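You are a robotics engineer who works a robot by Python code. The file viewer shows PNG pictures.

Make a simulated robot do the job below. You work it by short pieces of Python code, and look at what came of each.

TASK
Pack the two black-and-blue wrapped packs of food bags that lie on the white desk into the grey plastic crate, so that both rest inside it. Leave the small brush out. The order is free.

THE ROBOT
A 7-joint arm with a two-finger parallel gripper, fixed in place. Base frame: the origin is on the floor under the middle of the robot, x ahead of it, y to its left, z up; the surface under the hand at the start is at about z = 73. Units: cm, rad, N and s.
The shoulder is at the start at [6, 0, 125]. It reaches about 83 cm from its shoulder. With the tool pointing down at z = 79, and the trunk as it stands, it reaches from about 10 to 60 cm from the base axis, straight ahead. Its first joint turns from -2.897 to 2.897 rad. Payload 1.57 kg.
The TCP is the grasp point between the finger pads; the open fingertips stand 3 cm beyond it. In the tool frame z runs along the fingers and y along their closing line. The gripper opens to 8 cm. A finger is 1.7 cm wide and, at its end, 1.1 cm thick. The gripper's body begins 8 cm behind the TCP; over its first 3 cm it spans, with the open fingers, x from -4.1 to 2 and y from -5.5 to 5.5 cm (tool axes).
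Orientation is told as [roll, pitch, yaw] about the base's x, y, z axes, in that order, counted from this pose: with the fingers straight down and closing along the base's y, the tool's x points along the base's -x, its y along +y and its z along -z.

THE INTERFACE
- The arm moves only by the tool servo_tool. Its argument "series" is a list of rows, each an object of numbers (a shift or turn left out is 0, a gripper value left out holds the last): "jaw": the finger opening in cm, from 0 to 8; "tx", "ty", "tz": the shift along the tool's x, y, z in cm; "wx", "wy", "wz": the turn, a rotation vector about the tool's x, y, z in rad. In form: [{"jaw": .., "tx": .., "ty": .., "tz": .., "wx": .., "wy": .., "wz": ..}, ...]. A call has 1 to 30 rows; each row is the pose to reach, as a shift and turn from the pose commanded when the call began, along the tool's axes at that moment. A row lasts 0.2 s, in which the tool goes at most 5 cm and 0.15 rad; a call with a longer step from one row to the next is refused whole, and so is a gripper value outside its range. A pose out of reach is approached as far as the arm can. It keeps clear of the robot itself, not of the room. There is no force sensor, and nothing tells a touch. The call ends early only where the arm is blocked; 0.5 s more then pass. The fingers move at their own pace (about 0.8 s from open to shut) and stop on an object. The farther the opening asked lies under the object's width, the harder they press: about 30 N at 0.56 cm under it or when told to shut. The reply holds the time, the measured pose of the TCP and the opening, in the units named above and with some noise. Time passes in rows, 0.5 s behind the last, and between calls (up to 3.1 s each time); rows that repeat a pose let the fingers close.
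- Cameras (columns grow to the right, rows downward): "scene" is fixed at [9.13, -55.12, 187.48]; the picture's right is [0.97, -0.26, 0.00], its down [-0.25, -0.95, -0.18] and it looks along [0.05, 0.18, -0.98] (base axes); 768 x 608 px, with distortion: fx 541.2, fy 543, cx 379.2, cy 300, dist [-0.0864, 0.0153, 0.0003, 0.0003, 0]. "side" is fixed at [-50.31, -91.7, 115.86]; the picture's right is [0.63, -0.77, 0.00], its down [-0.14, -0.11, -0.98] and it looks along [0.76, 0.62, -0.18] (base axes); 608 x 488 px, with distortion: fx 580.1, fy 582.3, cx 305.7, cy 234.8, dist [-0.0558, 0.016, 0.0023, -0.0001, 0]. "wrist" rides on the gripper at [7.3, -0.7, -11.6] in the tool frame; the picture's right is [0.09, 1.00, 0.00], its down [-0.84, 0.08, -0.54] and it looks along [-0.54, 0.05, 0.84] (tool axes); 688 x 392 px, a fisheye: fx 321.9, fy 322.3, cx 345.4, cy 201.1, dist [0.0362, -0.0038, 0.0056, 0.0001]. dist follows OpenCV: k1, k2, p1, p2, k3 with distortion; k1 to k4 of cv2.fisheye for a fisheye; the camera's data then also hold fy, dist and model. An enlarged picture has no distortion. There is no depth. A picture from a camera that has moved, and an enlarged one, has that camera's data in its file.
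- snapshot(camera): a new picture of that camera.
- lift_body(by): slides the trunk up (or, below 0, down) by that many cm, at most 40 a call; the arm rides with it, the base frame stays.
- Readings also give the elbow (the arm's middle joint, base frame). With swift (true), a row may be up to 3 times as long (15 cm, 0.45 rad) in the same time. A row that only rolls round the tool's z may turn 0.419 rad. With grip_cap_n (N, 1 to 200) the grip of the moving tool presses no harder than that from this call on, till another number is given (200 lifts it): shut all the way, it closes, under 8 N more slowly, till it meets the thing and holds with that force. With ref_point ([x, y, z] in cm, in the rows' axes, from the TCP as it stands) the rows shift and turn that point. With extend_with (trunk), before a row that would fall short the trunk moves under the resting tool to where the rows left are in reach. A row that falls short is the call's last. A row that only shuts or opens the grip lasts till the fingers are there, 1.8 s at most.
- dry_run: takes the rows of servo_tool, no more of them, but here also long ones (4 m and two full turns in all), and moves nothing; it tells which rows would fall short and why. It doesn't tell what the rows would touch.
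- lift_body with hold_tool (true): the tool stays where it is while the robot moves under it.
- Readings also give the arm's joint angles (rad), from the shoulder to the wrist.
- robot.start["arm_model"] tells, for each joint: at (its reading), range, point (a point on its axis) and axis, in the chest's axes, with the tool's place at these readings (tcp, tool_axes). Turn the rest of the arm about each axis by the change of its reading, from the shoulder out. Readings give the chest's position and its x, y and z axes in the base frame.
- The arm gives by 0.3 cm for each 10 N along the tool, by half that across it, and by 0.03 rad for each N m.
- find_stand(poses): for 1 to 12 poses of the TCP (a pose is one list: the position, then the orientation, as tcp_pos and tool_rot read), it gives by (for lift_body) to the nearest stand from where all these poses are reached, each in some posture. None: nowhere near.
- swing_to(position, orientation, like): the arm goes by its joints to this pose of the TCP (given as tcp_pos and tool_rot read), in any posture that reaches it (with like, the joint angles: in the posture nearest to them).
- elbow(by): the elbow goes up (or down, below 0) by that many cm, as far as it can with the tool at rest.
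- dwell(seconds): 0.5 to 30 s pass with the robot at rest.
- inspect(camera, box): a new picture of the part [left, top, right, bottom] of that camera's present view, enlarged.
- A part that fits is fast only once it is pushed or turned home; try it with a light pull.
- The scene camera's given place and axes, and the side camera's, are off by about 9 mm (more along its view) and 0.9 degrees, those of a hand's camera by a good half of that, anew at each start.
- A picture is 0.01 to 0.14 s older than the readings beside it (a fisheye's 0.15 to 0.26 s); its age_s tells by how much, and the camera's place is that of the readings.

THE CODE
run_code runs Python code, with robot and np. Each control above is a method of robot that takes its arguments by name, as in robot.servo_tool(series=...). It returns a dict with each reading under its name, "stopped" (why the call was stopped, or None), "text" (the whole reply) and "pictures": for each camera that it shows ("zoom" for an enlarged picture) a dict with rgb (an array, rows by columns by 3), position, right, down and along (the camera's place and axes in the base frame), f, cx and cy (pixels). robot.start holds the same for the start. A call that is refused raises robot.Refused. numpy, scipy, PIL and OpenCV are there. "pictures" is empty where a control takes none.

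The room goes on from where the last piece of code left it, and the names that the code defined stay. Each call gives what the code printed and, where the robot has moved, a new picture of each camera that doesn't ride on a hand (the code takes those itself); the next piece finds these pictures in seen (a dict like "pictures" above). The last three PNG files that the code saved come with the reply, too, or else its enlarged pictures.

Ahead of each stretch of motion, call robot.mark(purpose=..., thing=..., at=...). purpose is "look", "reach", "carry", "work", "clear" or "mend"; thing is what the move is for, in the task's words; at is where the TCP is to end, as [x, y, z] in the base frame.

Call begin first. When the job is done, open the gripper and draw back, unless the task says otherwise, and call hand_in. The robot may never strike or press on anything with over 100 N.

Request:
begin()

```text
The code runs in /workdir/runs/start0.
t: 0.0
tcp_pos: [17.81, -39.74, 113.8]
tool_rot: [0.001, -0.001, -0.001]
finger_gap: 8.01
joint angles: [2.093, 1.48, -1.14, 1.758, 1.557, -2.011, -0.358]
elbow: [-6.42, -27.49, 123.65]
trunk travel left (down, up): [-62.5, 36.5]
chest position: [-0.09, 0.09, 125.03]
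chest axes: [[1.0, 0.0002, 0.0], [-0.0002, 1.0, 0.0], [0.0, 0.0, 1.0]]
at 0 s; pictures: scene, side
```

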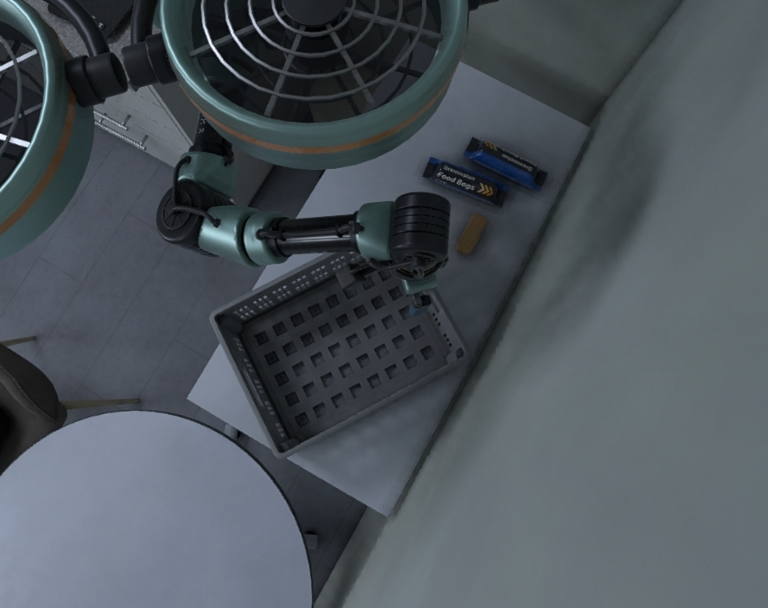

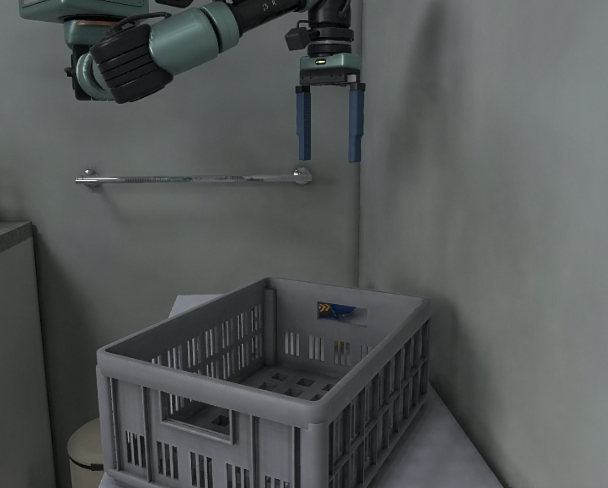

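```python
from PIL import Image
import cv2, json
print(robot.start.keys())
print(robot.start['arm_model'])
for k,v in robot.start['pictures'].items():
    print(k,{a:b for a,b in v.items() if a!='rgb'})
z=robot.inspect(camera='scene',box=[400,110,580,270])
Z1=z['pictures']['zoom']
print({a:b for a,b in Z1.items() if a!='rgb'}, Z1['rgb'].shape)
Image.fromarray(Z1['rgb']).save('z1.png')
w=robot.snapshot(camera='wrist')
W0=w['pictures']['wrist']
print({a:b for a,b in W0.items() if a!='rgb'})
Image.fromarray(W0['rgb']).save('w0.png')
z=robot.inspect(camera='scene',box=[180,220,500,480])
Z2=z['pictures']['zoom']
Image.fromarray(Z2['rgb']).save('z2.png')
print({a:b for a,b in Z2.items() if a!='rgb'}, Z2['rgb'].shape)
```

```text
dict_keys(['stopped', 'text', 't', 'tcp_pos', 'tool_rot', 'finger_gap', 'joint angles', 'elbow', 'trunk travel left (down, up)', 'chest position', 'chest axes', 'pictures', 'arm_model'])
{'at': [2.0923, 1.47952, -1.14057, 1.7579, 1.55736, -2.0101, -0.35814], 'range': [[-2.86234, 2.86234], [-1.15192, 2.16421], [-2.56563, 2.56563], [0.03491, 2.56563], [-2.86234, 2.86234], [-2.00713, 2.00713], [-3.00197, 3.00197]], 'point': [[6.0, 0.0, 9.0], [6.0, 0.0, 0.0], [1.53, -7.77, -0.82], [-6.56, -27.37, -1.48], [0.54, -33.25, 2.57], [17.84, -39.71, 11.24], [17.84, -39.71, 4.24]], 'axis': [[0.0, 0.0, -1.0], [-0.8671, 0.4982, 0.0], [-0.4961, -0.8634, -0.0911], [-0.4029, 0.136, 0.9051], [0.8479, -0.3167, 0.4251], [-0.3499, -0.9368, -0.0001], [-0.0001, 0.0001, -1.0]], 'slides': [False, False, False, False, False, False, False], 'tcp': [17.83, -39.71, -11.26], 'tool_axes': [[-1.0, -0.0008, 0.0001], [-0.0008, 1.0, 0.0001], [-0.0001, 0.0001, -1.0]]}
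scene {'position': array([  9.13, -55.12, 187.48]), 'right': array([ 0.9659, -0.2589,  0.    ]), 'down': array([-0.2545, -0.9495, -0.1834]), 'along': array([ 0.0475,  0.1772, -0.983 ]), 'f': 541.2, 'cx': 379.2, 'cy': 300.0, 'fy': 543.0, 'dist': array([-0.0864,  0.0153,  0.0003,  0.0003,  0.    ]), 'model': 'radial', 'age_s': 0.103}
wrist {'position': array([ 10.5 , -40.49, 125.46]), 'right': array([-0.0931,  0.9957,  0.    ]), 'down': array([0.8363, 0.0782, 0.5426]), 'along': array([ 0.5403,  0.0506, -0.84  ]), 'f': 321.9, 'cx': 345.4, 'cy': 201.1, 'fy': 322.3, 'dist': array([ 0.0362, -0.0038,  0.0056,  0.0001]), 'model': 'fisheye', 'age_s': 0.247}
side {'position': array([-50.31, -91.7 , 115.86]), 'right': array([ 0.6336, -0.7737,  0.    ]), 'down': array([-0.139 , -0.1139, -0.9837]), 'along': array([ 0.7611,  0.6233, -0.1797]), 'f': 580.1, 'cx': 305.7, 'cy': 234.8, 'fy': 582.3, 'dist': array([-0.0558,  0.016 ,  0.0023, -0.0001,  0.    ]), 'model': 'radial', 'age_s': 0.056}
{'position': array([  9.13, -55.12, 187.48]), 'right': array([ 0.9659, -0.2589,  0.    ]), 'down': array([-0.2545, -0.9495, -0.1834]), 'along': array([ 0.0475,  0.1772, -0.983 ]), 'f': 2007.8, 'cx': -35.5, 'cy': 718.8, 'age_s': 0.103} (608, 768, 3)
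{'position': array([ 10.5 , -40.49, 125.46]), 'right': array([-0.0931,  0.9957,  0.    ]), 'down': array([0.8363, 0.0782, 0.5426]), 'along': array([ 0.5403,  0.0506, -0.84  ]), 'f': 321.9, 'cx': 345.4, 'cy': 201.1, 'fy': 322.3, 'dist': array([ 0.0362, -0.0038,  0.0056,  0.0001]), 'model': 'fisheye', 'age_s': 0.247}
{'position': array([  9.13, -55.12, 187.48]), 'right': array([ 0.9659, -0.2589,  0.    ]), 'down': array([-0.2545, -0.9495, -0.1834]), 'along': array([ 0.0475,  0.1772, -0.983 ]), 'f': 1245.8, 'cx': 477.3, 'cy': 186.1, 'age_s': 0.103} (608, 768, 3)
at 0 s; pictures: z1.png, w0.png, z2.png
```

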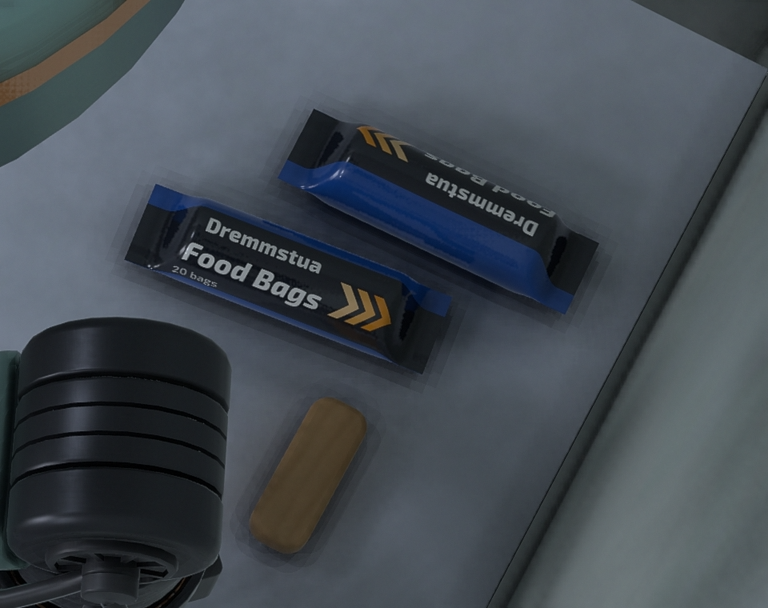

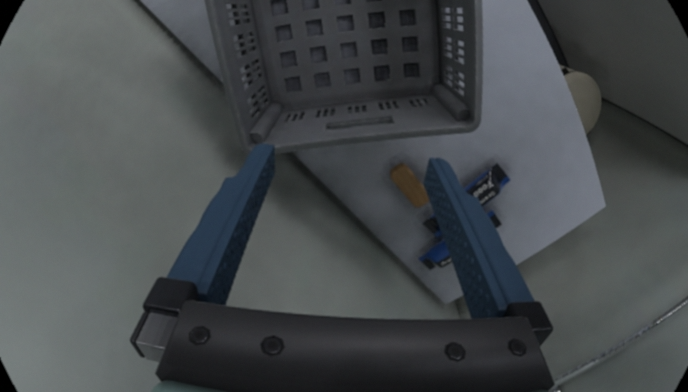

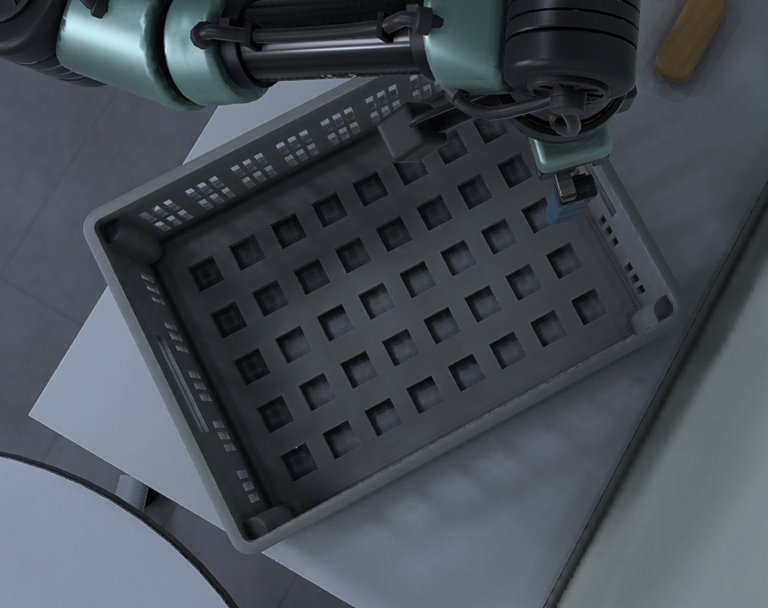

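```python
S0=robot.start['pictures']['scene']; D0=robot.start['pictures']['side']
def ray(c,u,v):
    m=c.get('model')
    K=np.array([[c['f'],0,c['cx']],[0,c.get('fy',c['f']),c['cy']],[0,0,1.]])
    p=np.array([[[u,v]]],float)
    if m=='fisheye': x,y=cv2.fisheye.undistortPoints(p,K,np.array(c['dist'],float))[0,0]
    elif m=='radial': x,y=cv2.undistortPoints(p,K,np.array(c['dist'],float))[0,0]
    else: x,y=(u-c['cx'])/c['f'],(v-c['cy'])/c['f']
    d=x*np.array(c['right'])+y*np.array(c['down'])+np.array(c['along'])
    return np.array(c['position'],float),d/np.linalg.norm(d)
def onz(c,u,v,z):
    o,d=ray(c,u,v); return o+d*(z-o[2])/d[2]
def tri(*obs):
    A=np.zeros((3,3));b=np.zeros(3);rs=[]
    for c,u,v in obs:
        o,d=ray(c,u,v);M=np.eye(3)-np.outer(d,d);A+=M;b+=M@o;rs.append((o,M))
    p=np.linalg.solve(A,b)
    return p.round(2),[round(float(np.linalg.norm(M@(p-o))),2) for o,M in rs]
def proj(c,P):
    P=np.atleast_2d(np.array(P,float))-np.array(c['position'])
    X=np.stack([P@np.array(c['right']),P@np.array(c['down']),P@np.array(c['along'])],1)
    K=np.array([[c['f'],0,c['cx']],[0,c.get('fy',c['f']),c['cy']],[0,0,1.]])
    m=c.get('model')
    if m=='fisheye': return cv2.fisheye.projectPoints(X[None],np.zeros(3),np.zeros(3),K,np.array(c['dist'],float))[0][0]
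    return cv2.projectPoints(X,np.zeros(3),np.zeros(3),K,np.array(c['dist'],float) if m else np.zeros(5))[0][:,0]
print('A',tri((Z2,85,220),(D0,97,349)))
print('B',tri((Z2,245,553),(D0,320,410)))
print('C',tri((Z2,682,310),(D0,432,298),(W0,249,152)))
print('D',tri((D0,268,277),(W0,480,130)))
print('desk far right',tri((Z1,766,72),(W0,446,304)))
print('desk far left',tri((D0,177,295),(W0,606,205)))
print('brush',tri((Z1,308,475),(W0,409,186)))
for n,(u,v) in dict(a1=(157,184),a2=(125,259),a3=(423,373),a4=(453,295),b1=(315,109),b2=(279,177),b3=(565,313),b4=(599,243)).items():
    print(n,onz(Z1,u,v,75).round(1))
for n,(u,v) in dict(d1=(188,399),d2=(387,516),d3=(590,127),d4=(465,62)).items():
    print(n,onz(S0,u,v,73).round(1))
z=robot.inspect(camera='wrist',box=[380,140,540,290]);ZW=z['pictures']['zoom']
Image.fromarray(ZW['rgb']).save('zw.png')
print({a:b for a,b in ZW.items() if a!='rgb'})
z=robot.inspect(camera='side',box=[280,270,400,370]);ZS=z['pictures']['zoom']
Image.fromarray(ZS['rgb']).save('zs.png')
z=robot.inspect(camera='scene',box=[415,125,555,220]);Z3=z['pictures']['zoom']
Image.fromarray(Z3['rgb']).save('z3.png')
```

```text
A (array([-16.56, -32.41,  90.79]), [0.13, 0.13])
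B (array([-10.28, -60.39,  89.84]), [0.22, 0.22])
C (array([ 27.31, -51.55,  90.19]), [0.68, 1.25, 0.73])
D (array([ 21.68, -23.56,  90.38]), [0.49, 0.49])
desk far right (array([72.09, -8.75, 74.55]), [0.04, 0.04])
desk far left (array([38.68, 23.93, 74.57]), [0.35, 0.35])
brush (array([ 36.87, -26.95,  78.1 ]), [0.08, 0.08])
a1 [34.2 -6.3 75. ]
a2 [ 31.  -10.4  75. ]
a3 [ 46.  -21.8  75. ]
a4 [ 49.2 -17.6  75. ]
b1 [44.7 -4.1 75. ]
b2 [41.4 -7.8 75. ]
b3 [ 55.2 -20.4  75. ]
b4 [ 58.6 -16.8  75. ]
d1 [-29.8 -44.5  73. ]
d2 [  4.7 -77.8  73. ]
d3 [73.  -7.6 73. ]
d4 [49.4 16.  73. ]
{'position': array([ 10.5 , -40.49, 125.46]), 'right': array([-0.0931,  0.9957,  0.    ]), 'down': array([0.8363, 0.0782, 0.5426]), 'along': array([ 0.5403,  0.0506, -0.84  ]), 'f': 1166.6, 'cx': -126.3, 'cy': 283.9, 'age_s': 0.247}
at 0 s; pictures: zw.png, zs.png, z3.png
```

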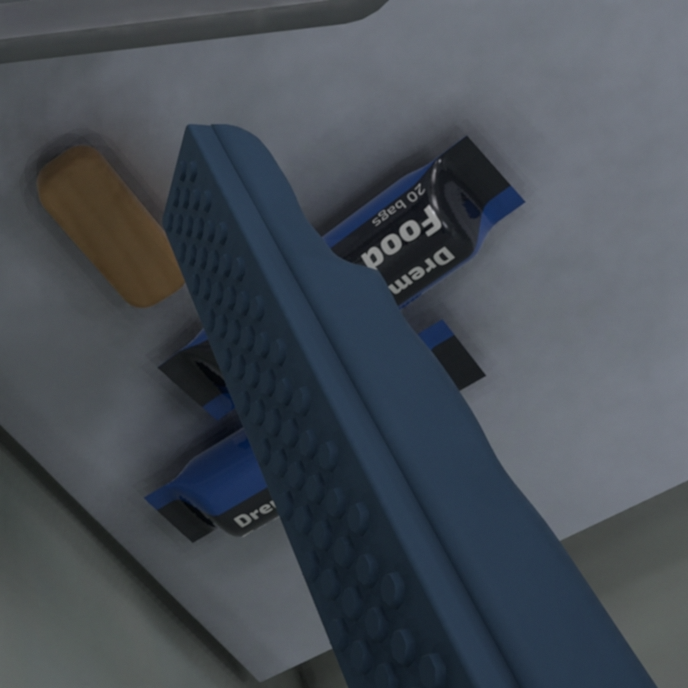

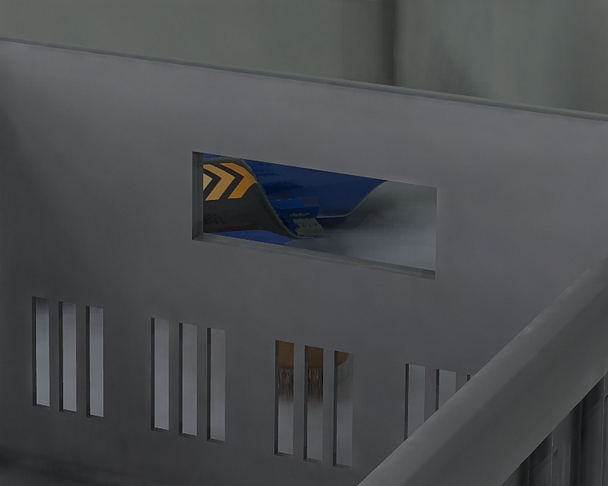

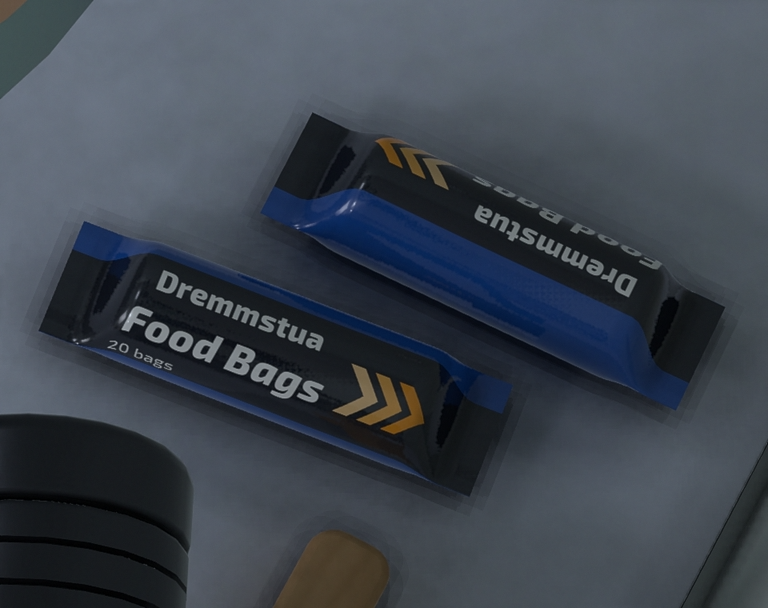

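```python
print('a1',tri((Z3,85,221),(ZW,525,202)))
print('a2',tri((Z3,39,330),(ZW,467,136)))
print('a3',tri((Z3,470,496),(ZW,159,368)))
print('b1',tri((Z3,313,112),(ZW,486,375)))
print('b2',tri((Z3,262,211),(ZW,442,320)))
print('b3',tri((Z3,676,410),(ZW,144,498)))
print('b4',tri((Z3,725,307),(ZW,192,543)))
print('F',tri((Z3,131,307),(ZW,442,220)))
print('D',tri((Z3,163,272),(ZW,451,254)))
print('deskcorner',tri((Z1,766,72),(ZW,261,682)))
print(onz(S0,590,127,74.5),onz(S0,387,516,74.5))
```

```text
a1 (array([33.64, -7.72, 77.87]), [0.24, 0.24])
a2 (array([ 30.48, -11.88,  78.24]), [0.22, 0.22])
a3 (array([ 45.18, -22.54,  77.4 ]), [0.04, 0.04])
b1 (array([44.08, -5.26, 77.21]), [0.21, 0.21])
b2 (array([40.7 , -9.03, 77.6 ]), [0.19, 0.19])
b3 (array([ 54.33, -21.2 ,  77.18]), [0.01, 0.01])
b4 (array([ 57.72, -17.52,  76.96]), [0.07, 0.07])
F (array([ 33.85, -12.6 ,  80.08]), [0.18, 0.18])
D (array([ 35.47, -11.59,  80.18]), [0.21, 0.21])
deskcorner (array([71.94, -8.89, 74.84]), [0.07, 0.07])
[72.14081019 -8.19676917 74.5       ] [  4.74327293 -77.49882908  74.5       ]
at 0 s; pictures: none, as the robot has not moved
```

```python
from scipy.spatial.transform import Rotation as Rot, Slerp
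from scipy.interpolate import PchipInterpolator, CubicSpline
R0=np.diag([-1.,1,-1])
def RM(rpy): return Rot.from_euler('xyz',rpy).as_matrix()@R0
cmd=dict(p=np.array([17.81,-39.74,113.8]),rpy=np.zeros(3),jaw=8.0)
def rows_from(poses,base=None):
    base=base or cmd
    Rb=RM(base['rpy']);out=[]
    for p,rpy,j in poses:
        t=Rb.T@(np.array(p)-base['p']);w=Rot.from_matrix(Rb.T@RM(rpy)).as_rotvec()
        r=dict(tx=float(t[0]),ty=float(t[1]),tz=float(t[2]),wx=float(w[0]),wy=float(w[1]),wz=float(w[2]))
        if j is not None: r['jaw']=float(j)
        out.append(r)
    return out
def path(wps,n,base=None,ease=0.3):
    # wps: list of (p,rpy,jaw); smooth curve, trapezoid speed
    base=base or cmd
    P=np.array([np.r_[base['p'],base['rpy']]]+[np.r_[w[0],w[1]] for w in wps],float)
    d=np.maximum(np.linalg.norm(np.diff(P[:,:3],axis=0),axis=1),25*np.linalg.norm(np.diff(P[:,3:],axis=0),axis=1))
    s=np.r_[0,np.cumsum(d)];f=PchipInterpolator(s,P)
    tt=np.linspace(0,1,1001);v=np.minimum(1,np.minimum(tt,1-tt)/ease);v=np.sin(v*np.pi/2);c=np.cumsum(v);c/=c[-1]
    ss=np.interp(np.arange(1,n+1)/n,tt,c)*s[-1]
    out=[]
    for x in ss:
        q=f(x);k=min(np.searchsorted(s,x-1e-9),len(wps));out.append((q[:3],q[3:],wps[max(k-1,0)][2]))
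    return out
def steps(poses,base=None):
    base=base or cmd
    P=np.array([base['p']]+[p[0] for p in poses]);A=np.array([base['rpy']]+[p[1] for p in poses])
    return np.linalg.norm(np.diff(P,axis=0),axis=1).max().round(2),np.linalg.norm(np.diff(A,axis=0),axis=1).max().round(3)
def go(poses,**kw):
    r=robot.servo_tool(series=rows_from(poses),**kw)
    cmd['p']=np.array(poses[-1][0],float);cmd['rpy']=np.array(poses[-1][1],float)
    print(r['text']);print('cmd',cmd['p'].round(2),cmd['rpy'].round(3))
    return r
yA=np.radians(-36);yB=np.radians(-42)
ps=path([([39.0,-14.8,92],[0,0,yA],None)],14)
print(steps(ps))
print(robot.dry_run(series=rows_from(ps))['text'])
yc=np.radians(-77)
seq=[([39,-14.8,92],[0,0,yA],None),([39,-14.8,77],[0,0,yA],None),([39,-14.8,99],[0,0,yA],None),([0,-43,99],[0,0,yc],None),([0,-43,78],[0,0,yc],None),([0,-43,99],[0,0,yc],None),([49,-13,99],[0,0,yB],None),([49,-13,77],[0,0,yB],None),([49,-13,99],[0,0,yB],None),([11,-41,99],[0,0,yc],None),([11,-41,78],[0,0,yc],None),([11,-41,105],[0,0,yc],None)]
print(robot.dry_run(series=rows_from(seq))['text'])
for n,(u,v) in dict(fA=(160,243),fB=(272,505),fC=(632,325)).items(): print(n,onz(Z2,u,v,75).round(1))
for n,(u,v) in dict(h1=(205,274),h2=(299,463),h3=(587,307)).items(): print(n,onz(Z2,u,v,75).round(1))
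print('hole',tri((Z2,587,307),(W0,292,84)), tri((Z2,563,261),(W0,322,79)))
```

```text
(np.float64(3.59), np.float64(0.057))
every row is in reach
every row is in reach
fA [-14.7 -32.5  75. ]
fB [-10.2 -57.7  75. ]
fC [ 24.7 -50.7  75. ]
h1 [-11.4 -36.3  75. ]
h2 [ -7.1 -54.8  75. ]
h3 [ 21.3 -48.1  75. ]
hole (array([ 21.53, -47.97,  75.39]), [0.36, 0.36]) (array([ 20.57, -43.35,  74.92]), [0.32, 0.32])
at 0 s; pictures: scene, side
```

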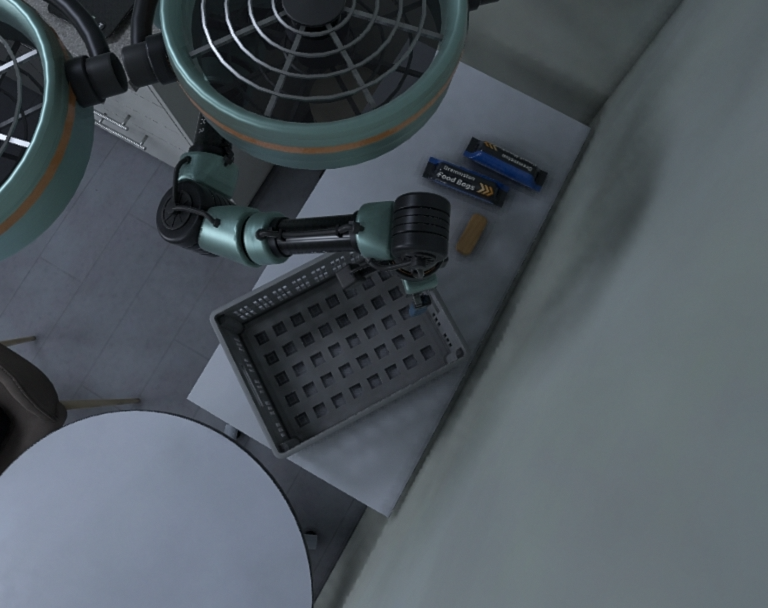

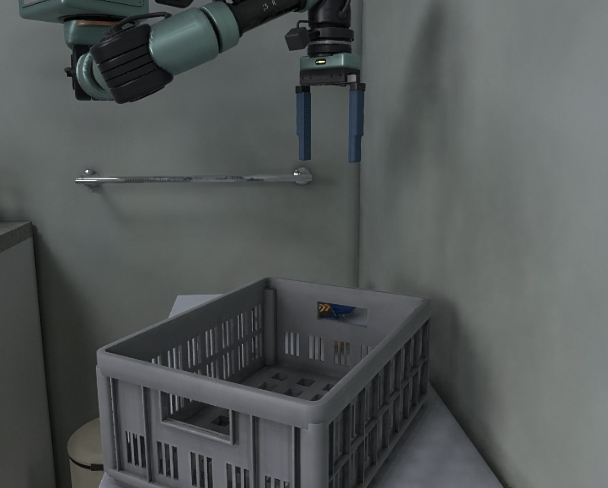

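```python
robot.mark(purpose='reach',thing='near pack of food bags',at=[39.0,-14.8,77.8])
ps=path([([33,-21.8,104],[0,0,yA*0.75],7.0),([39.0,-14.8,89],[0,0,yA],7.0)],15)
print(steps(ps))
r=go(ps)
w=robot.snapshot(camera='wrist');W1=w['pictures']['wrist']
Image.fromarray(W1['rgb']).resize((1376,784),Image.LANCZOS).save('w1.png')
print({a:b for a,b in W1.items() if a!='rgb'})
```

```text
(np.float64(3.82), np.float64(0.074))
t: 3.4
tcp_pos: [39.04, -14.73, 89.04]
tool_rot: [-0.001, -0.001, -0.626]
finger_gap: 6.98
joint angles: [1.431, 1.358, -1.855, 1.958, 1.26, -1.398, 1.213]
elbow: [13.0, -28.62, 117.79]
joints allow a turn about the tool's z of: [2.094, -4.189]
trunk travel left (down, up): [-62.5, 36.5]
chest position: [-0.07, 0.03, 124.81]
chest axes: [[1.0, 0.0, -0.0001], [0.0, 1.0, 0.0], [0.0001, 0.0, 1.0]]
cmd [ 39.  -14.8  89. ] [ 0.     0.    -0.628]
{'position': array([ 32.75, -10.87, 100.52]), 'right': array([ 0.5097,  0.8603, -0.0033]), 'down': array([ 0.7231, -0.4264,  0.5434]), 'along': array([ 0.4661, -0.2793, -0.8395]), 'f': 321.9, 'cx': 345.4, 'cy': 201.1, 'fy': 322.3, 'dist': array([ 0.0362, -0.0038,  0.0056,  0.0001]), 'model': 'fisheye', 'age_s': 0.226}
at 3 s; pictures: scene, side, w1.png
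```

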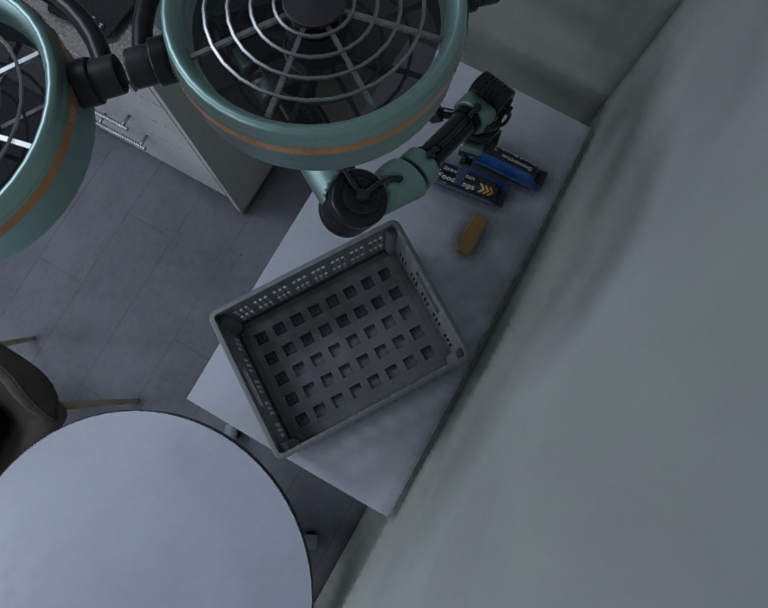

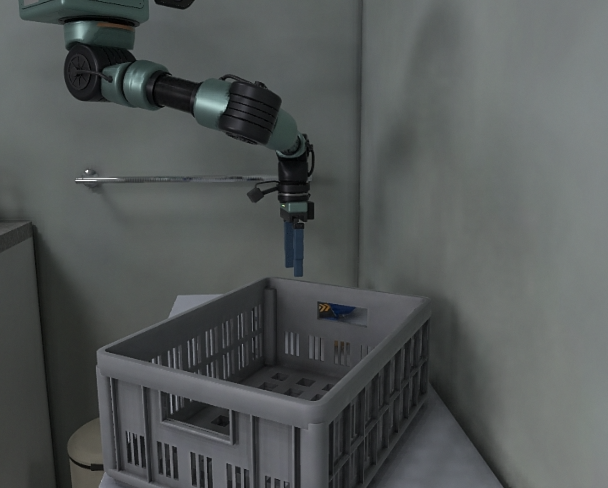

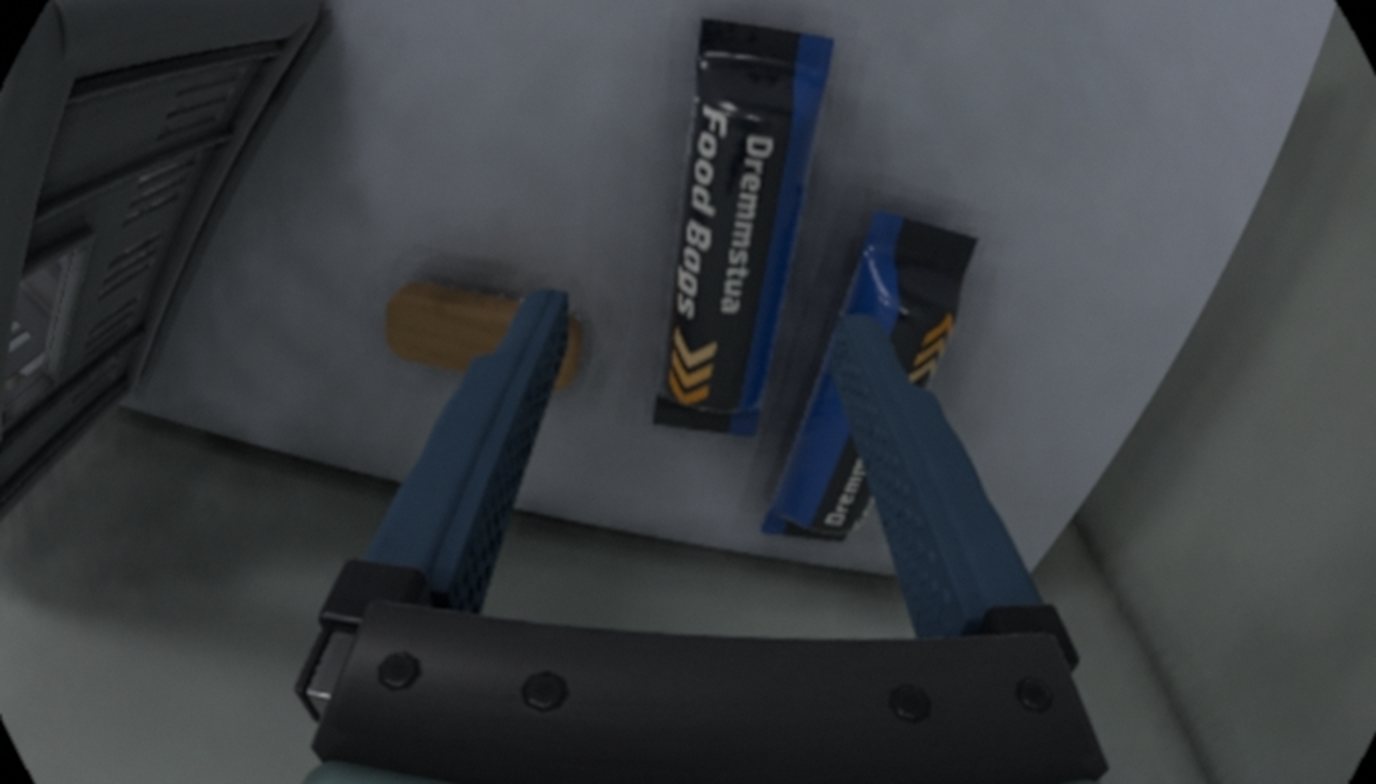

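```python
def h(u,v): return (W1,(u+.5)/2-.5,(v+.5)/2-.5)
pts=dict(a1=((Z3,85,221),(ZW,525,202),h(833,39)),a2=((Z3,39,330),(ZW,467,136),h(702,19)),a3=((Z3,470,496),(ZW,159,368),h(654,423)),
 b1=((Z3,313,112),(ZW,486,375),h(978,239)),b2=((Z3,262,211),(ZW,442,320),h(876,211)),b3=((Z3,676,410),(ZW,144,498),h(762,532)),
 F=((Z3,131,307),(ZW,442,220),h(726,111)),D=((Z3,163,272),(ZW,451,254),h(772,138)))
for k,o in pts.items(): print(k,'all',tri(*o),'wrist only',tri(*o[1:]))
print('a4',tri((Z3,512,384),h(756,436)))
z=robot.inspect(camera='wrist',box=[250,0,510,280]);ZW1=z['pictures']['zoom']
Image.fromarray(ZW1['rgb']).save('zw1.png');print({a:b for a,b in ZW1.items() if a!='rgb'},ZW1['rgb'].shape)
# finger tip corners
Rt=RM(r['tool_rot']);p=np.array(r['tcp_pos'])
for sy in(-1,1):
  for x in (0.85,-0.85):
    print(sy,x,(proj(W1,p+Rt@np.array([x,sy*3.49,3]))*2+.5).round(0),(proj(W1,p+Rt@np.array([x,sy*4.59,3]))*2+.5).round(0))
z=robot.inspect(camera='side',box=[250,190,350,290]);ZS1=z['pictures']['zoom']
im=ZS1['rgb'].copy()
for sy in(-1,1):
  for x in (0.85,-0.85):
    for yy in (3.49,4.59):
      q=proj(ZS1,p+Rt@np.array([x,sy*yy,3]))[0];cv2.circle(im,tuple(int(a) for a in q),2,(255,0,0),-1)
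Image.fromarray(im).save('zs1.png')
z=robot.inspect(camera='scene',box=[415,115,555,220]);Z4=z['pictures']['zoom']
im=Z4['rgb'].copy()
for sy in(-1,1):
  for x in (0.85,-0.85):
    for yy in (3.49,4.59):
      q=proj(Z4,p+Rt@np.array([x,sy*yy,3]))[0];cv2.circle(im,tuple(int(a) for a in q),2,(255,0,0),-1)
Image.fromarray(im).save('z4.png')
```

```text
a1 all (array([34.85, -6.43, 75.44]), [0.8, 0.17, 0.73]) wrist only (array([35.33, -6.32, 75.24]), [0.33, 0.33])
a2 all (array([ 31.9 , -10.23,  74.7 ]), [0.86, 0.29, 0.73]) wrist only (array([ 32.33, -10.22,  74.82]), [0.34, 0.34])
a3 all (array([ 46.56, -21.65,  75.08]), [0.62, 0.24, 0.42]) wrist only (array([ 47.05, -21.55,  74.86]), [0.03, 0.03])
b1 all (array([44.44, -5.  , 76.99]), [0.38, 0.23, 0.45]) wrist only (array([45.3 , -4.51, 75.9 ]), [0.19, 0.19])
b2 all (array([41.53, -8.29, 76.42]), [0.57, 0.13, 0.57]) wrist only (array([42.23, -7.98, 75.66]), [0.21, 0.21])
b3 all (array([ 55.56, -20.43,  75.43]), [0.5, 0.3, 0.36]) wrist only (array([ 56.28, -20.34,  74.98]), [0.04, 0.04])
F all (array([ 35.14, -11.32,  77.49]), [0.77, 0.15, 0.67]) wrist only (array([ 35.59, -11.23,  77.37]), [0.28, 0.28])
D all (array([ 36.66, -10.45,  78.02]), [0.75, 0.09, 0.66]) wrist only (array([ 37.17, -10.32,  77.72]), [0.25, 0.25])
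a4 (array([ 49.32, -17.62,  75.55]), [0.46, 0.46])
{'position': array([ 32.75, -10.87, 100.52]), 'right': array([ 0.5097,  0.8603, -0.0033]), 'down': array([ 0.7231, -0.4264,  0.5434]), 'along': array([ 0.4661, -0.2793, -0.8395]), 'f': 655.0, 'cx': 248.3, 'cy': 510.2, 'age_s': 0.226} (688, 688, 3)
-1 0.85 [[551. 295.]] [[508. 292.]]
-1 -0.85 [[552. 355.]] [[511. 352.]]
1 0.85 [[830. 319.]] [[871. 323.]]
1 -0.85 [[817. 377.]] [[857. 380.]]
at 3 s; pictures: zw1.png, zs1.png, z4.png
```

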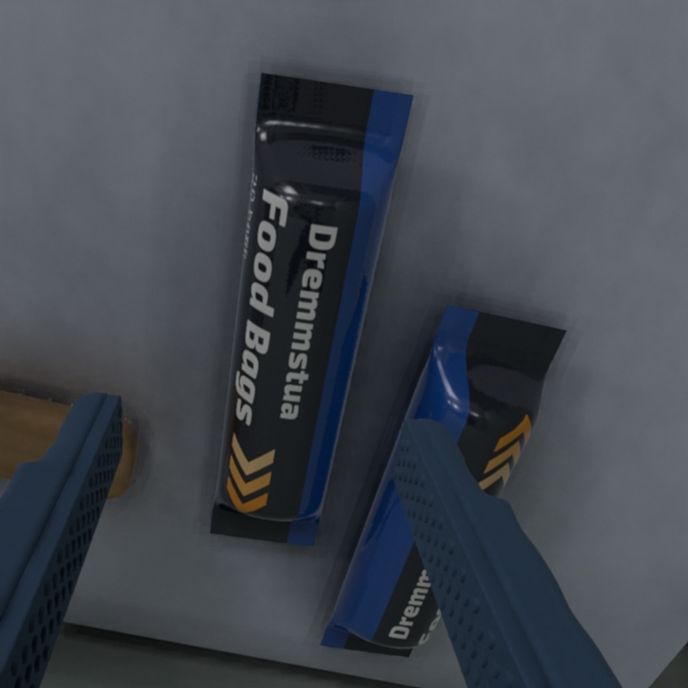

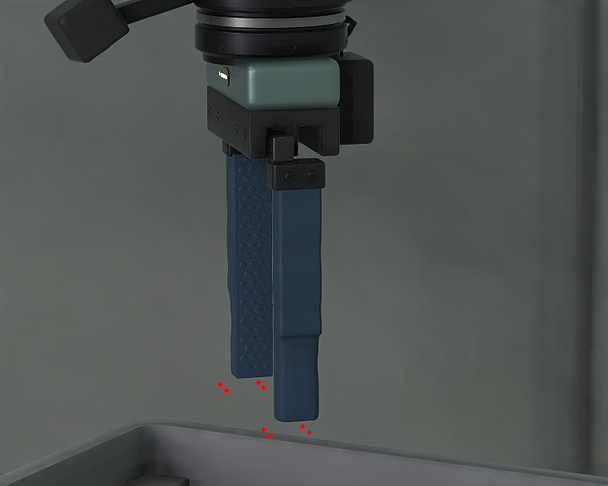

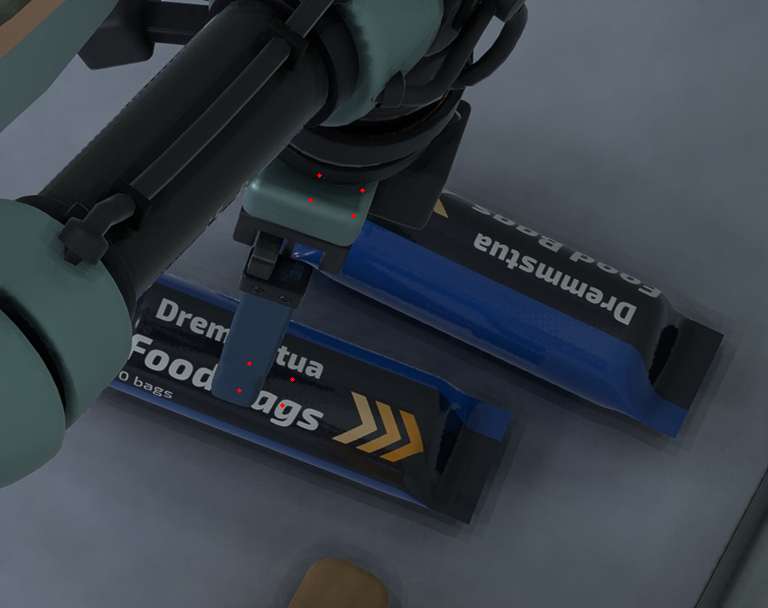

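```python
r1=r
z=robot.inspect(camera='wrist',box=[230,115,470,235]);ZF=z['pictures']['zoom']
Image.fromarray(np.clip(ZF['rgb']*1.8,0,255).astype('uint8')).resize((ZF['rgb'].shape[1]*2,ZF['rgb'].shape[0]*2),Image.LANCZOS).save('zf.png');print(ZF['rgb'].shape)
z=robot.inspect(camera='scene',box=[190,205,490,475]);Z5=z['pictures']['zoom']
Image.fromarray(np.clip(Z5['rgb']*1.8,0,255).astype('uint8')).save('z5.png')
Image.fromarray(np.clip(W0['rgb']*1.8,0,255).astype('uint8')).resize((1376,784),Image.LANCZOS).save('w0b.png')
```

```text
(688, 688, 3)
at 3 s; pictures: zf.png, z5.png, w0b.png
```

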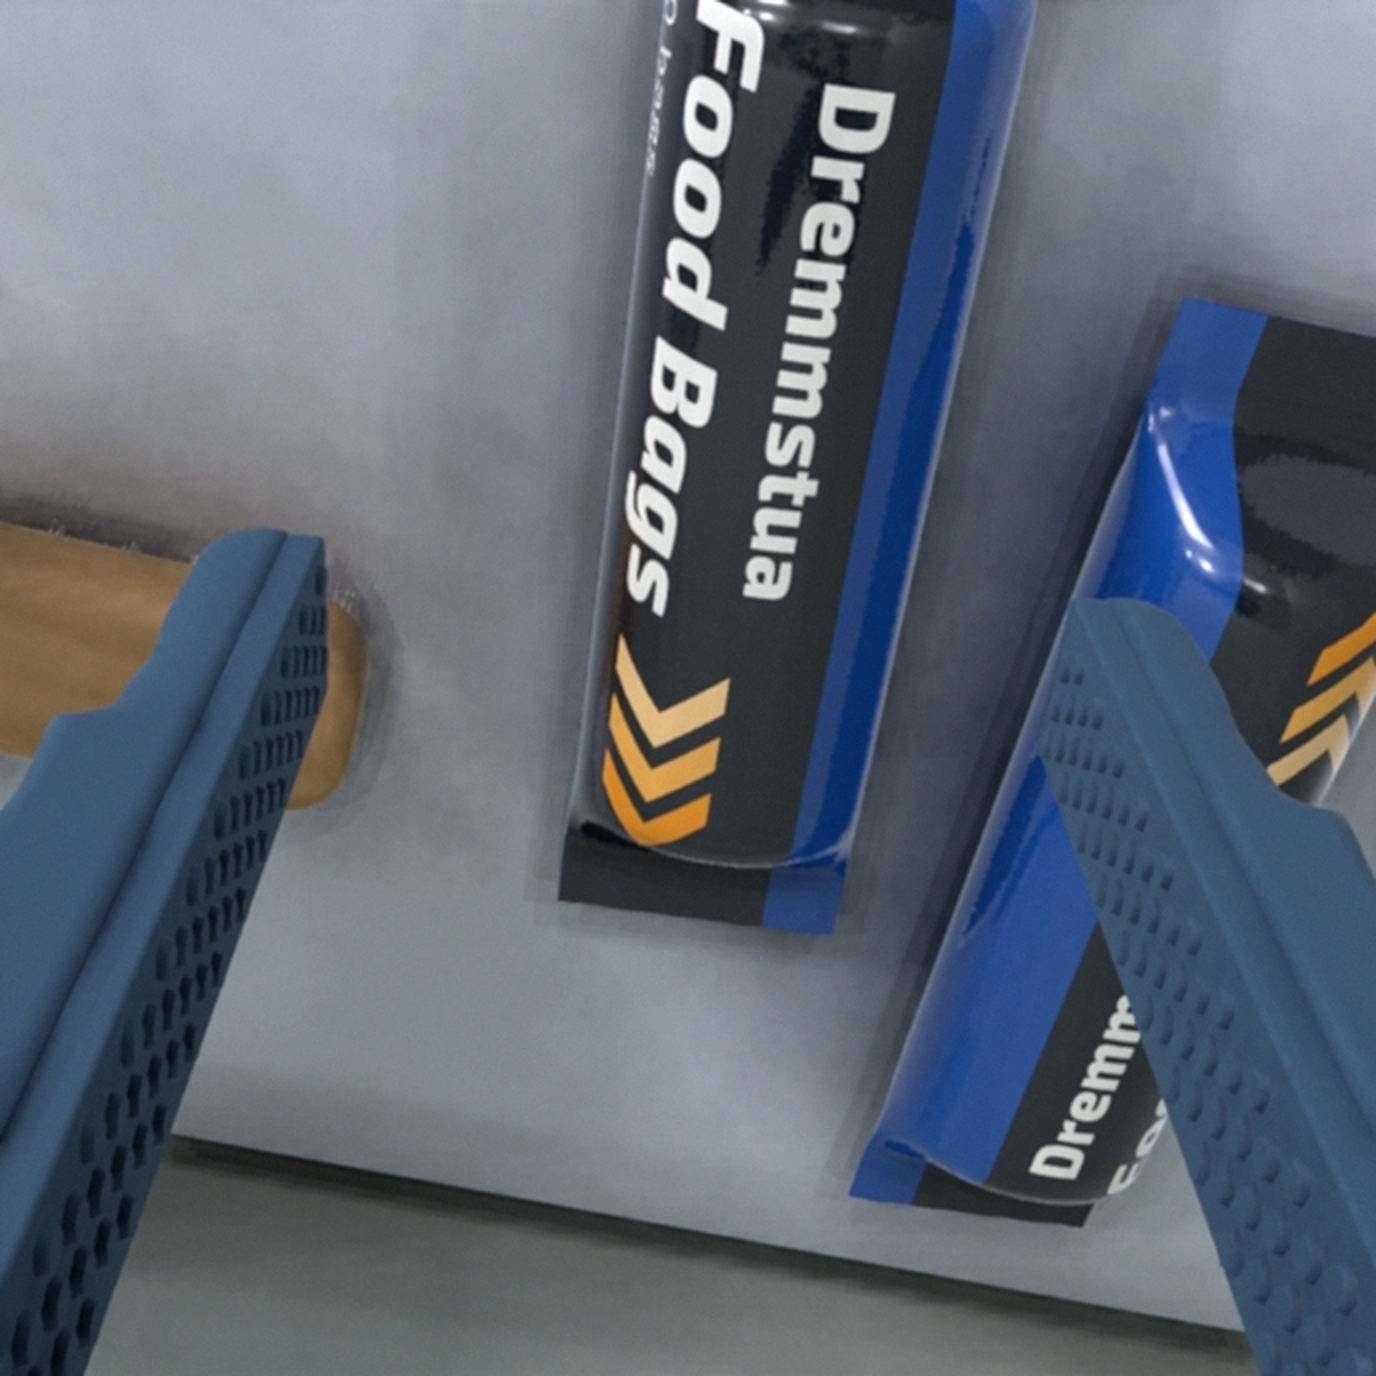

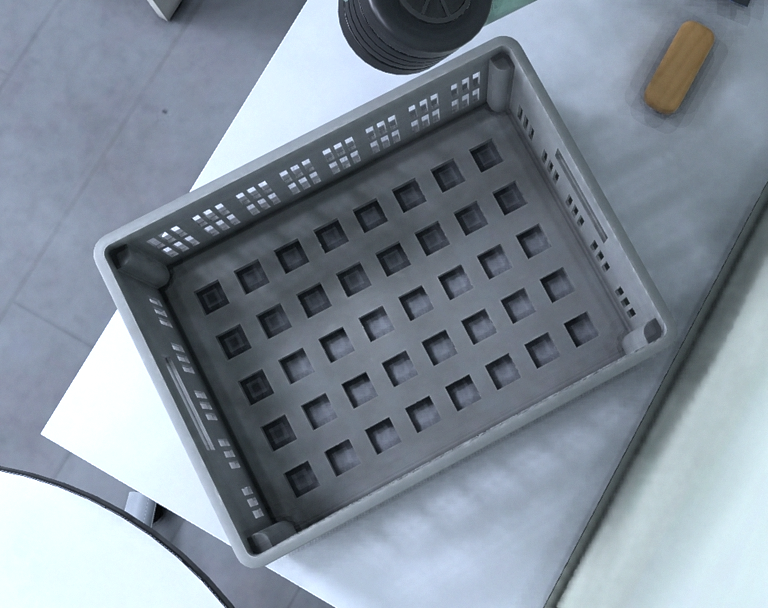

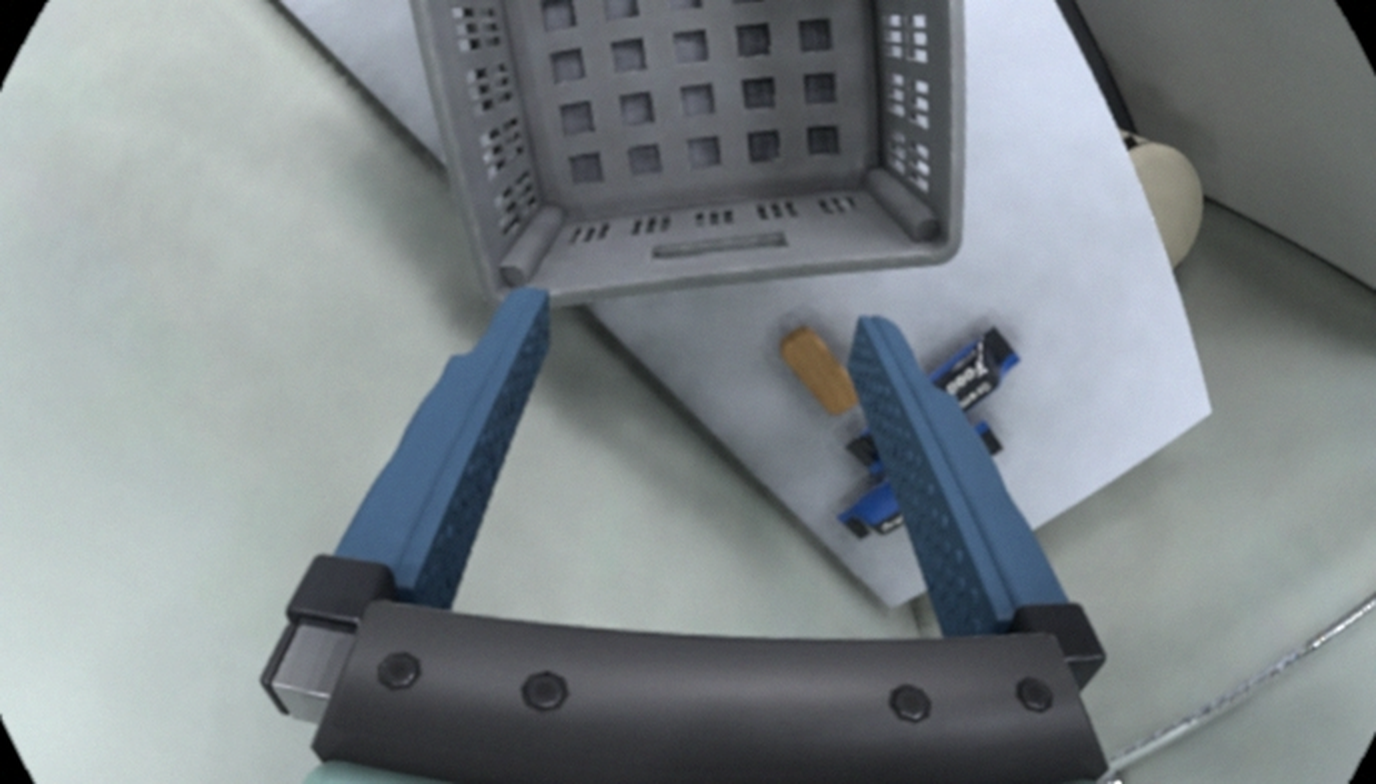

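```python
from scipy.optimize import least_squares
def adj(c,x):
    B=np.stack([c['right'],c['down'],c['along']],1).astype(float)
    B2=B@Rot.from_rotvec(x[3:]).as_matrix()
    d=dict(c);d['position']=np.array(c['position'])+B@x[:3];d['right'],d['down'],d['along']=B2.T
    return d
def s2(u,v): return ((u+.5)/2-.5,(v+.5)/2-.5)
SC,SD,WR=0,1,2
# (cam, which, (u,v), sigma px)
P={}
def add(n,*o): P.setdefault(n,[]).extend(o)
add('a1',(Z3,SC,(85,221),2),(ZW,WR,(525,202),2),(ZW1,WR,(413,96),1.5))
add('a2',(Z3,SC,(39,330),2),(ZW,WR,(467,136),2),(ZW1,WR,(261,73),1.5))
add('a3',(Z3,SC,(470,496),2),(ZW,WR,(159,368),2),(ZF,WR,s2(559,900),1.5))
add('a4',(Z3,SC,(512,384),2),(ZF,WR,s2(833,935),1.5))
add('b1',(Z3,SC,(313,112),2),(ZW,WR,(486,375),2),(ZW1,WR,(567,330),1.5))
add('b2',(Z3,SC,(262,211),2),(ZW,WR,(442,320),2),(ZF,WR,s2(1184,297),1.5))
add('b3',(Z3,SC,(676,410),2),(ZW,WR,(144,498),2),(ZF,WR,s2(850,1195),1.5))
add('b4',(Z3,SC,(725,307),2),(ZW,WR,(192,543),2),(ZF,WR,s2(1083,1227),1.5))
add('D',(Z3,SC,(163,271),2),(ZW,WR,(451,254),3),(ZF,WR,s2(895,93),1.5))
add('chev',(Z3,SC,(354,364),2),(ZF,WR,s2(730,678),1.5))
add('DB',(Z3,SC,(630,298),2.5),(ZF,WR,s2(1030,1171),2))
add('desk1',(Z1,SC,(766,72),2),(ZW,WR,(261,682),2))
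add('desk2',(D0,SD,(177,295),1.5),(W0,WR,s2(1211,411),1))
for i,(a,b) in enumerate([((581,330),(586,168)),((557,286),(645,159)),((533,241),(704,152)),((509,197),(764,145)),((486,156),(823,140)),((542,350),(577,117)),((447,176),(820,88)),((503,371),(568,65)),((409,195),(816,35))]):
    add('h%d'%i,(Z5,SC,a,1.5),(W0,WR,s2(*b),.8))
add('cA',(Z5,SC,(96,249),3),(D0,SD,(97,350),3))
add('cB',(Z5,SC,(250,566),3),(D0,SD,(320,408),5))
add('cC',(Z5,SC,(672,336),3),(D0,SD,(432,299),3))
add('cD',(Z5,SC,(511,38),3),(D0,SD,(268,277),3),(W0,WR,s2(954,255),2))
p0=np.array(robot.start['tcp_pos']);Rt0=RM(robot.start['tool_rot']);p1=np.array(r1['tcp_pos']);Rt1=RM(r1['tool_rot'])
def known(e):
    fx,fz=e[0],e[1];sx,sz,y1,y2=e[2:6]
    T0=lambda *a:p0+Rt0@np.array(a);T1=lambda *a:p1+Rt1@np.array(a)
    return [(T1(fx,-3.5,fz),ZF,WR,s2(323,537),2),(T1(-fx,-3.5,fz),ZF,WR,s2(326,685),3),(T1(fx,3.5,fz),ZF,WR,s2(1074,600),2),(T1(-fx,3.5,fz),ZF,WR,s2(1038,745),3),
    (T0(fx,-4,fz),W0,WR,s2(549,291),1),(T0(fx,4,fz),W0,WR,s2(860,317),1),
    (T0(sx,-y1,sz),W0,WR,s2(398,670),1),(T0(sx,-y2,sz),W0,WR,s2(545,691),1),(T0(sx,y2,sz),W0,WR,s2(910,704),1),(T0(sx,y1,sz),W0,WR,s2(1035,694),1),
    (T1(0,-4.4,3),ZS1,SD,(296,421),3),(T1(0,3.5,3),ZS1,SD,(255,378),3),(T0(0,4.5,3),D0,SD,(305,160),1),(T0(0,-4.5,3),D0,SD,(355,162),1),
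    (T1(0,-4.5,2.9),Z4,SC,(232,402),3),(T0(0,-5.0,2.9),Z2,SC,(570,219),3)]
def solve():
    names=list(P)
    X0=np.array([tri(*[(c,*uv) for c,_,uv,_ in P[n]])[0] for n in names])
    e0=np.array([.8,3,2,-7.5,3.5,2])
    def res(x):
        cs=x[:18].reshape(3,6);e=x[18:24];X=x[24:].reshape(-1,3);R=[]
        R+=list(cs[0]/np.array([.6,.6,.9,.011,.011,.011]))+list(cs[1]/np.array([.6,.6,.9,.011,.011,.011]))+list(cs[2]/np.array([.3,.3,.4,.006,.006,.006]))
        R+=list((e-e0)/np.array([.1,.1,1,2,2,2]))
        for n,Xi in zip(names,X):
            for c,k,uv,s in P[n]: R+=list((proj(adj(c,cs[k]),Xi)[0]-uv)/s)
        for Xi,c,k,uv,s in known(e): R+=list((proj(adj(c,cs[k]),Xi)[0]-uv)/s)
        for g,s in ((['desk1','desk2'],.1),([n for n in names if n[0]=='h'],.1),(['cA','cB','cC','cD'],.2)):
            zz=np.array([X[names.index(n),2] for n in g]);R+=list((zz-zz.mean())/s)
        return np.array(R)
    sol=least_squares(res,np.r_[np.zeros(18),e0,X0.ravel()],loss='soft_l1',x_scale='jac')
    cov=np.linalg.inv(sol.jac.T@sol.jac);sd=np.sqrt(np.diag(cov))[24:].reshape(-1,3)
    cs=sol.x[:18].reshape(3,6);print(cs.round(3),sol.x[18:24].round(2),'rms',np.sqrt((sol.fun**2).mean()),np.abs(sol.fun).max())
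    X=dict(zip(names,sol.x[24:].reshape(-1,3)))
    for n,s in zip(names,sd): print(n,X[n].round(2),s.round(2))
    return cs,X
cs,X=solve()
for k in 'ab':
    c=np.mean([X[k+str(i)] for i in (1,2,3,4)],0);d=(X[k+'3']+X[k+'4']-X[k+'1']-X[k+'2'])/2
    print(k,c.round(2),np.degrees(np.arctan2(d[1],d[0])).round(1),np.linalg.norm(d).round(2),np.linalg.norm(X[k+'1']-X[k+'2']).round(2))
```

```text
[[-0.362 -0.333 -0.959 -0.004  0.009  0.016]
 [-0.374  0.007  0.423 -0.004 -0.001 -0.005]
 [-0.163  0.298 -0.403  0.006 -0.012  0.004]] [ 0.77  2.98  1.32 -8.58  3.58  1.96] rms 0.6013097372428504 3.670997803647689
a1 [35.52 -6.56 74.64] [0.08 0.1  0.33]
a2 [ 32.29 -10.64  74.55] [0.07 0.08 0.26]
a3 [ 47.25 -22.4   74.44] [0.09 0.09 0.24]
a4 [ 50.43 -18.33  74.62] [0.12 0.08 0.26]
b1 [46.23 -4.43 74.48] [0.17 0.12 0.4 ]
b2 [42.67 -8.24 74.75] [0.12 0.08 0.34]
b3 [ 56.66 -21.22  74.48] [0.12 0.09 0.25]
b4 [ 60.21 -17.45  74.28] [0.15 0.09 0.26]
D [ 37.38 -10.68  77.25] [0.08 0.06 0.3 ]
chev [ 43.51 -16.64  77.36] [0.1  0.07 0.25]
DB [ 55.26 -16.99  77.28] [0.16 0.09 0.26]
desk1 [74.82 -8.89 72.48] [0.41 0.24 0.55]
desk2 [40.1  25.67 72.5 ] [0.44 0.72 0.56]
h0 [ 21.89 -48.66  74.21] [0.19 0.16 0.69]
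h1 [ 20.89 -43.96  74.21] [0.18 0.14 0.69]
h2 [ 19.93 -39.25  74.21] [0.16 0.14 0.69]
h3 [ 18.9  -34.53  74.21] [0.16 0.18 0.69]
h4 [ 17.9  -29.93  74.21] [0.14 0.19 0.69]
h5 [ 17.77 -49.48  74.21] [0.17 0.17 0.69]
h6 [ 13.75 -30.78  74.21] [0.14 0.18 0.69]
h7 [ 13.65 -50.34  74.21] [0.17 0.18 0.69]
h8 [  9.67 -31.62  74.21] [0.14 0.18 0.69]
cA [-16.51 -32.07  90.08] [0.28 0.33 0.37]
cB [-10.47 -60.17  90.03] [0.31 0.3  0.38]
cC [ 27.16 -52.11  90.07] [0.31 0.27 0.37]
cD [ 21.46 -23.96  90.03] [0.24 0.26 0.37]
a [ 41.37 -14.48  74.57] -38.2 19.01 5.21
b [ 51.44 -12.84  74.5 ] -42.9 19.1 5.22
at 3 s; pictures: none, as the robot has not moved
```

```python
yA=np.radians(-38.2)
robot.mark(purpose='reach',thing='near pack of food bags',at=[41.35,-14.5,76.4])
ps=path([([41.35,-14.5,83],[0,0,yA],7.0),([41.35,-14.5,76.4],[0,0,yA],7.0)],9,ease=0.4)
print(steps(ps))
r=go(ps)
w=robot.snapshot(camera='wrist');W2=w['pictures']['wrist']
Image.fromarray(np.clip(W2['rgb']*1.6,0,255).astype('uint8')).resize((1376,784),Image.LANCZOS).save('w2.png')
```

```text
(np.float64(2.0), np.float64(0.013))
t: 5.5
tcp_pos: [41.47, -14.69, 76.26]
tool_rot: [-0.004, 0.002, -0.664]
finger_gap: 6.98
joint angles: [1.293, 1.127, -1.99, 1.58, 1.087, -1.203, 1.138]
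elbow: [15.61, -24.77, 111.16]
joints allow a turn about the tool's z of: [2.443, -4.189]
trunk travel left (down, up): [-62.5, 36.5]
chest position: [0.02, -0.03, 125.07]
chest axes: [[1.0, 0.0, 0.0], [0.0, 1.0, 0.0], [0.0, 0.0, 1.0]]
cmd [ 41.35 -14.5   76.4 ] [ 0.     0.    -0.667]
at 6 s; pictures: scene, side, w2.png
```

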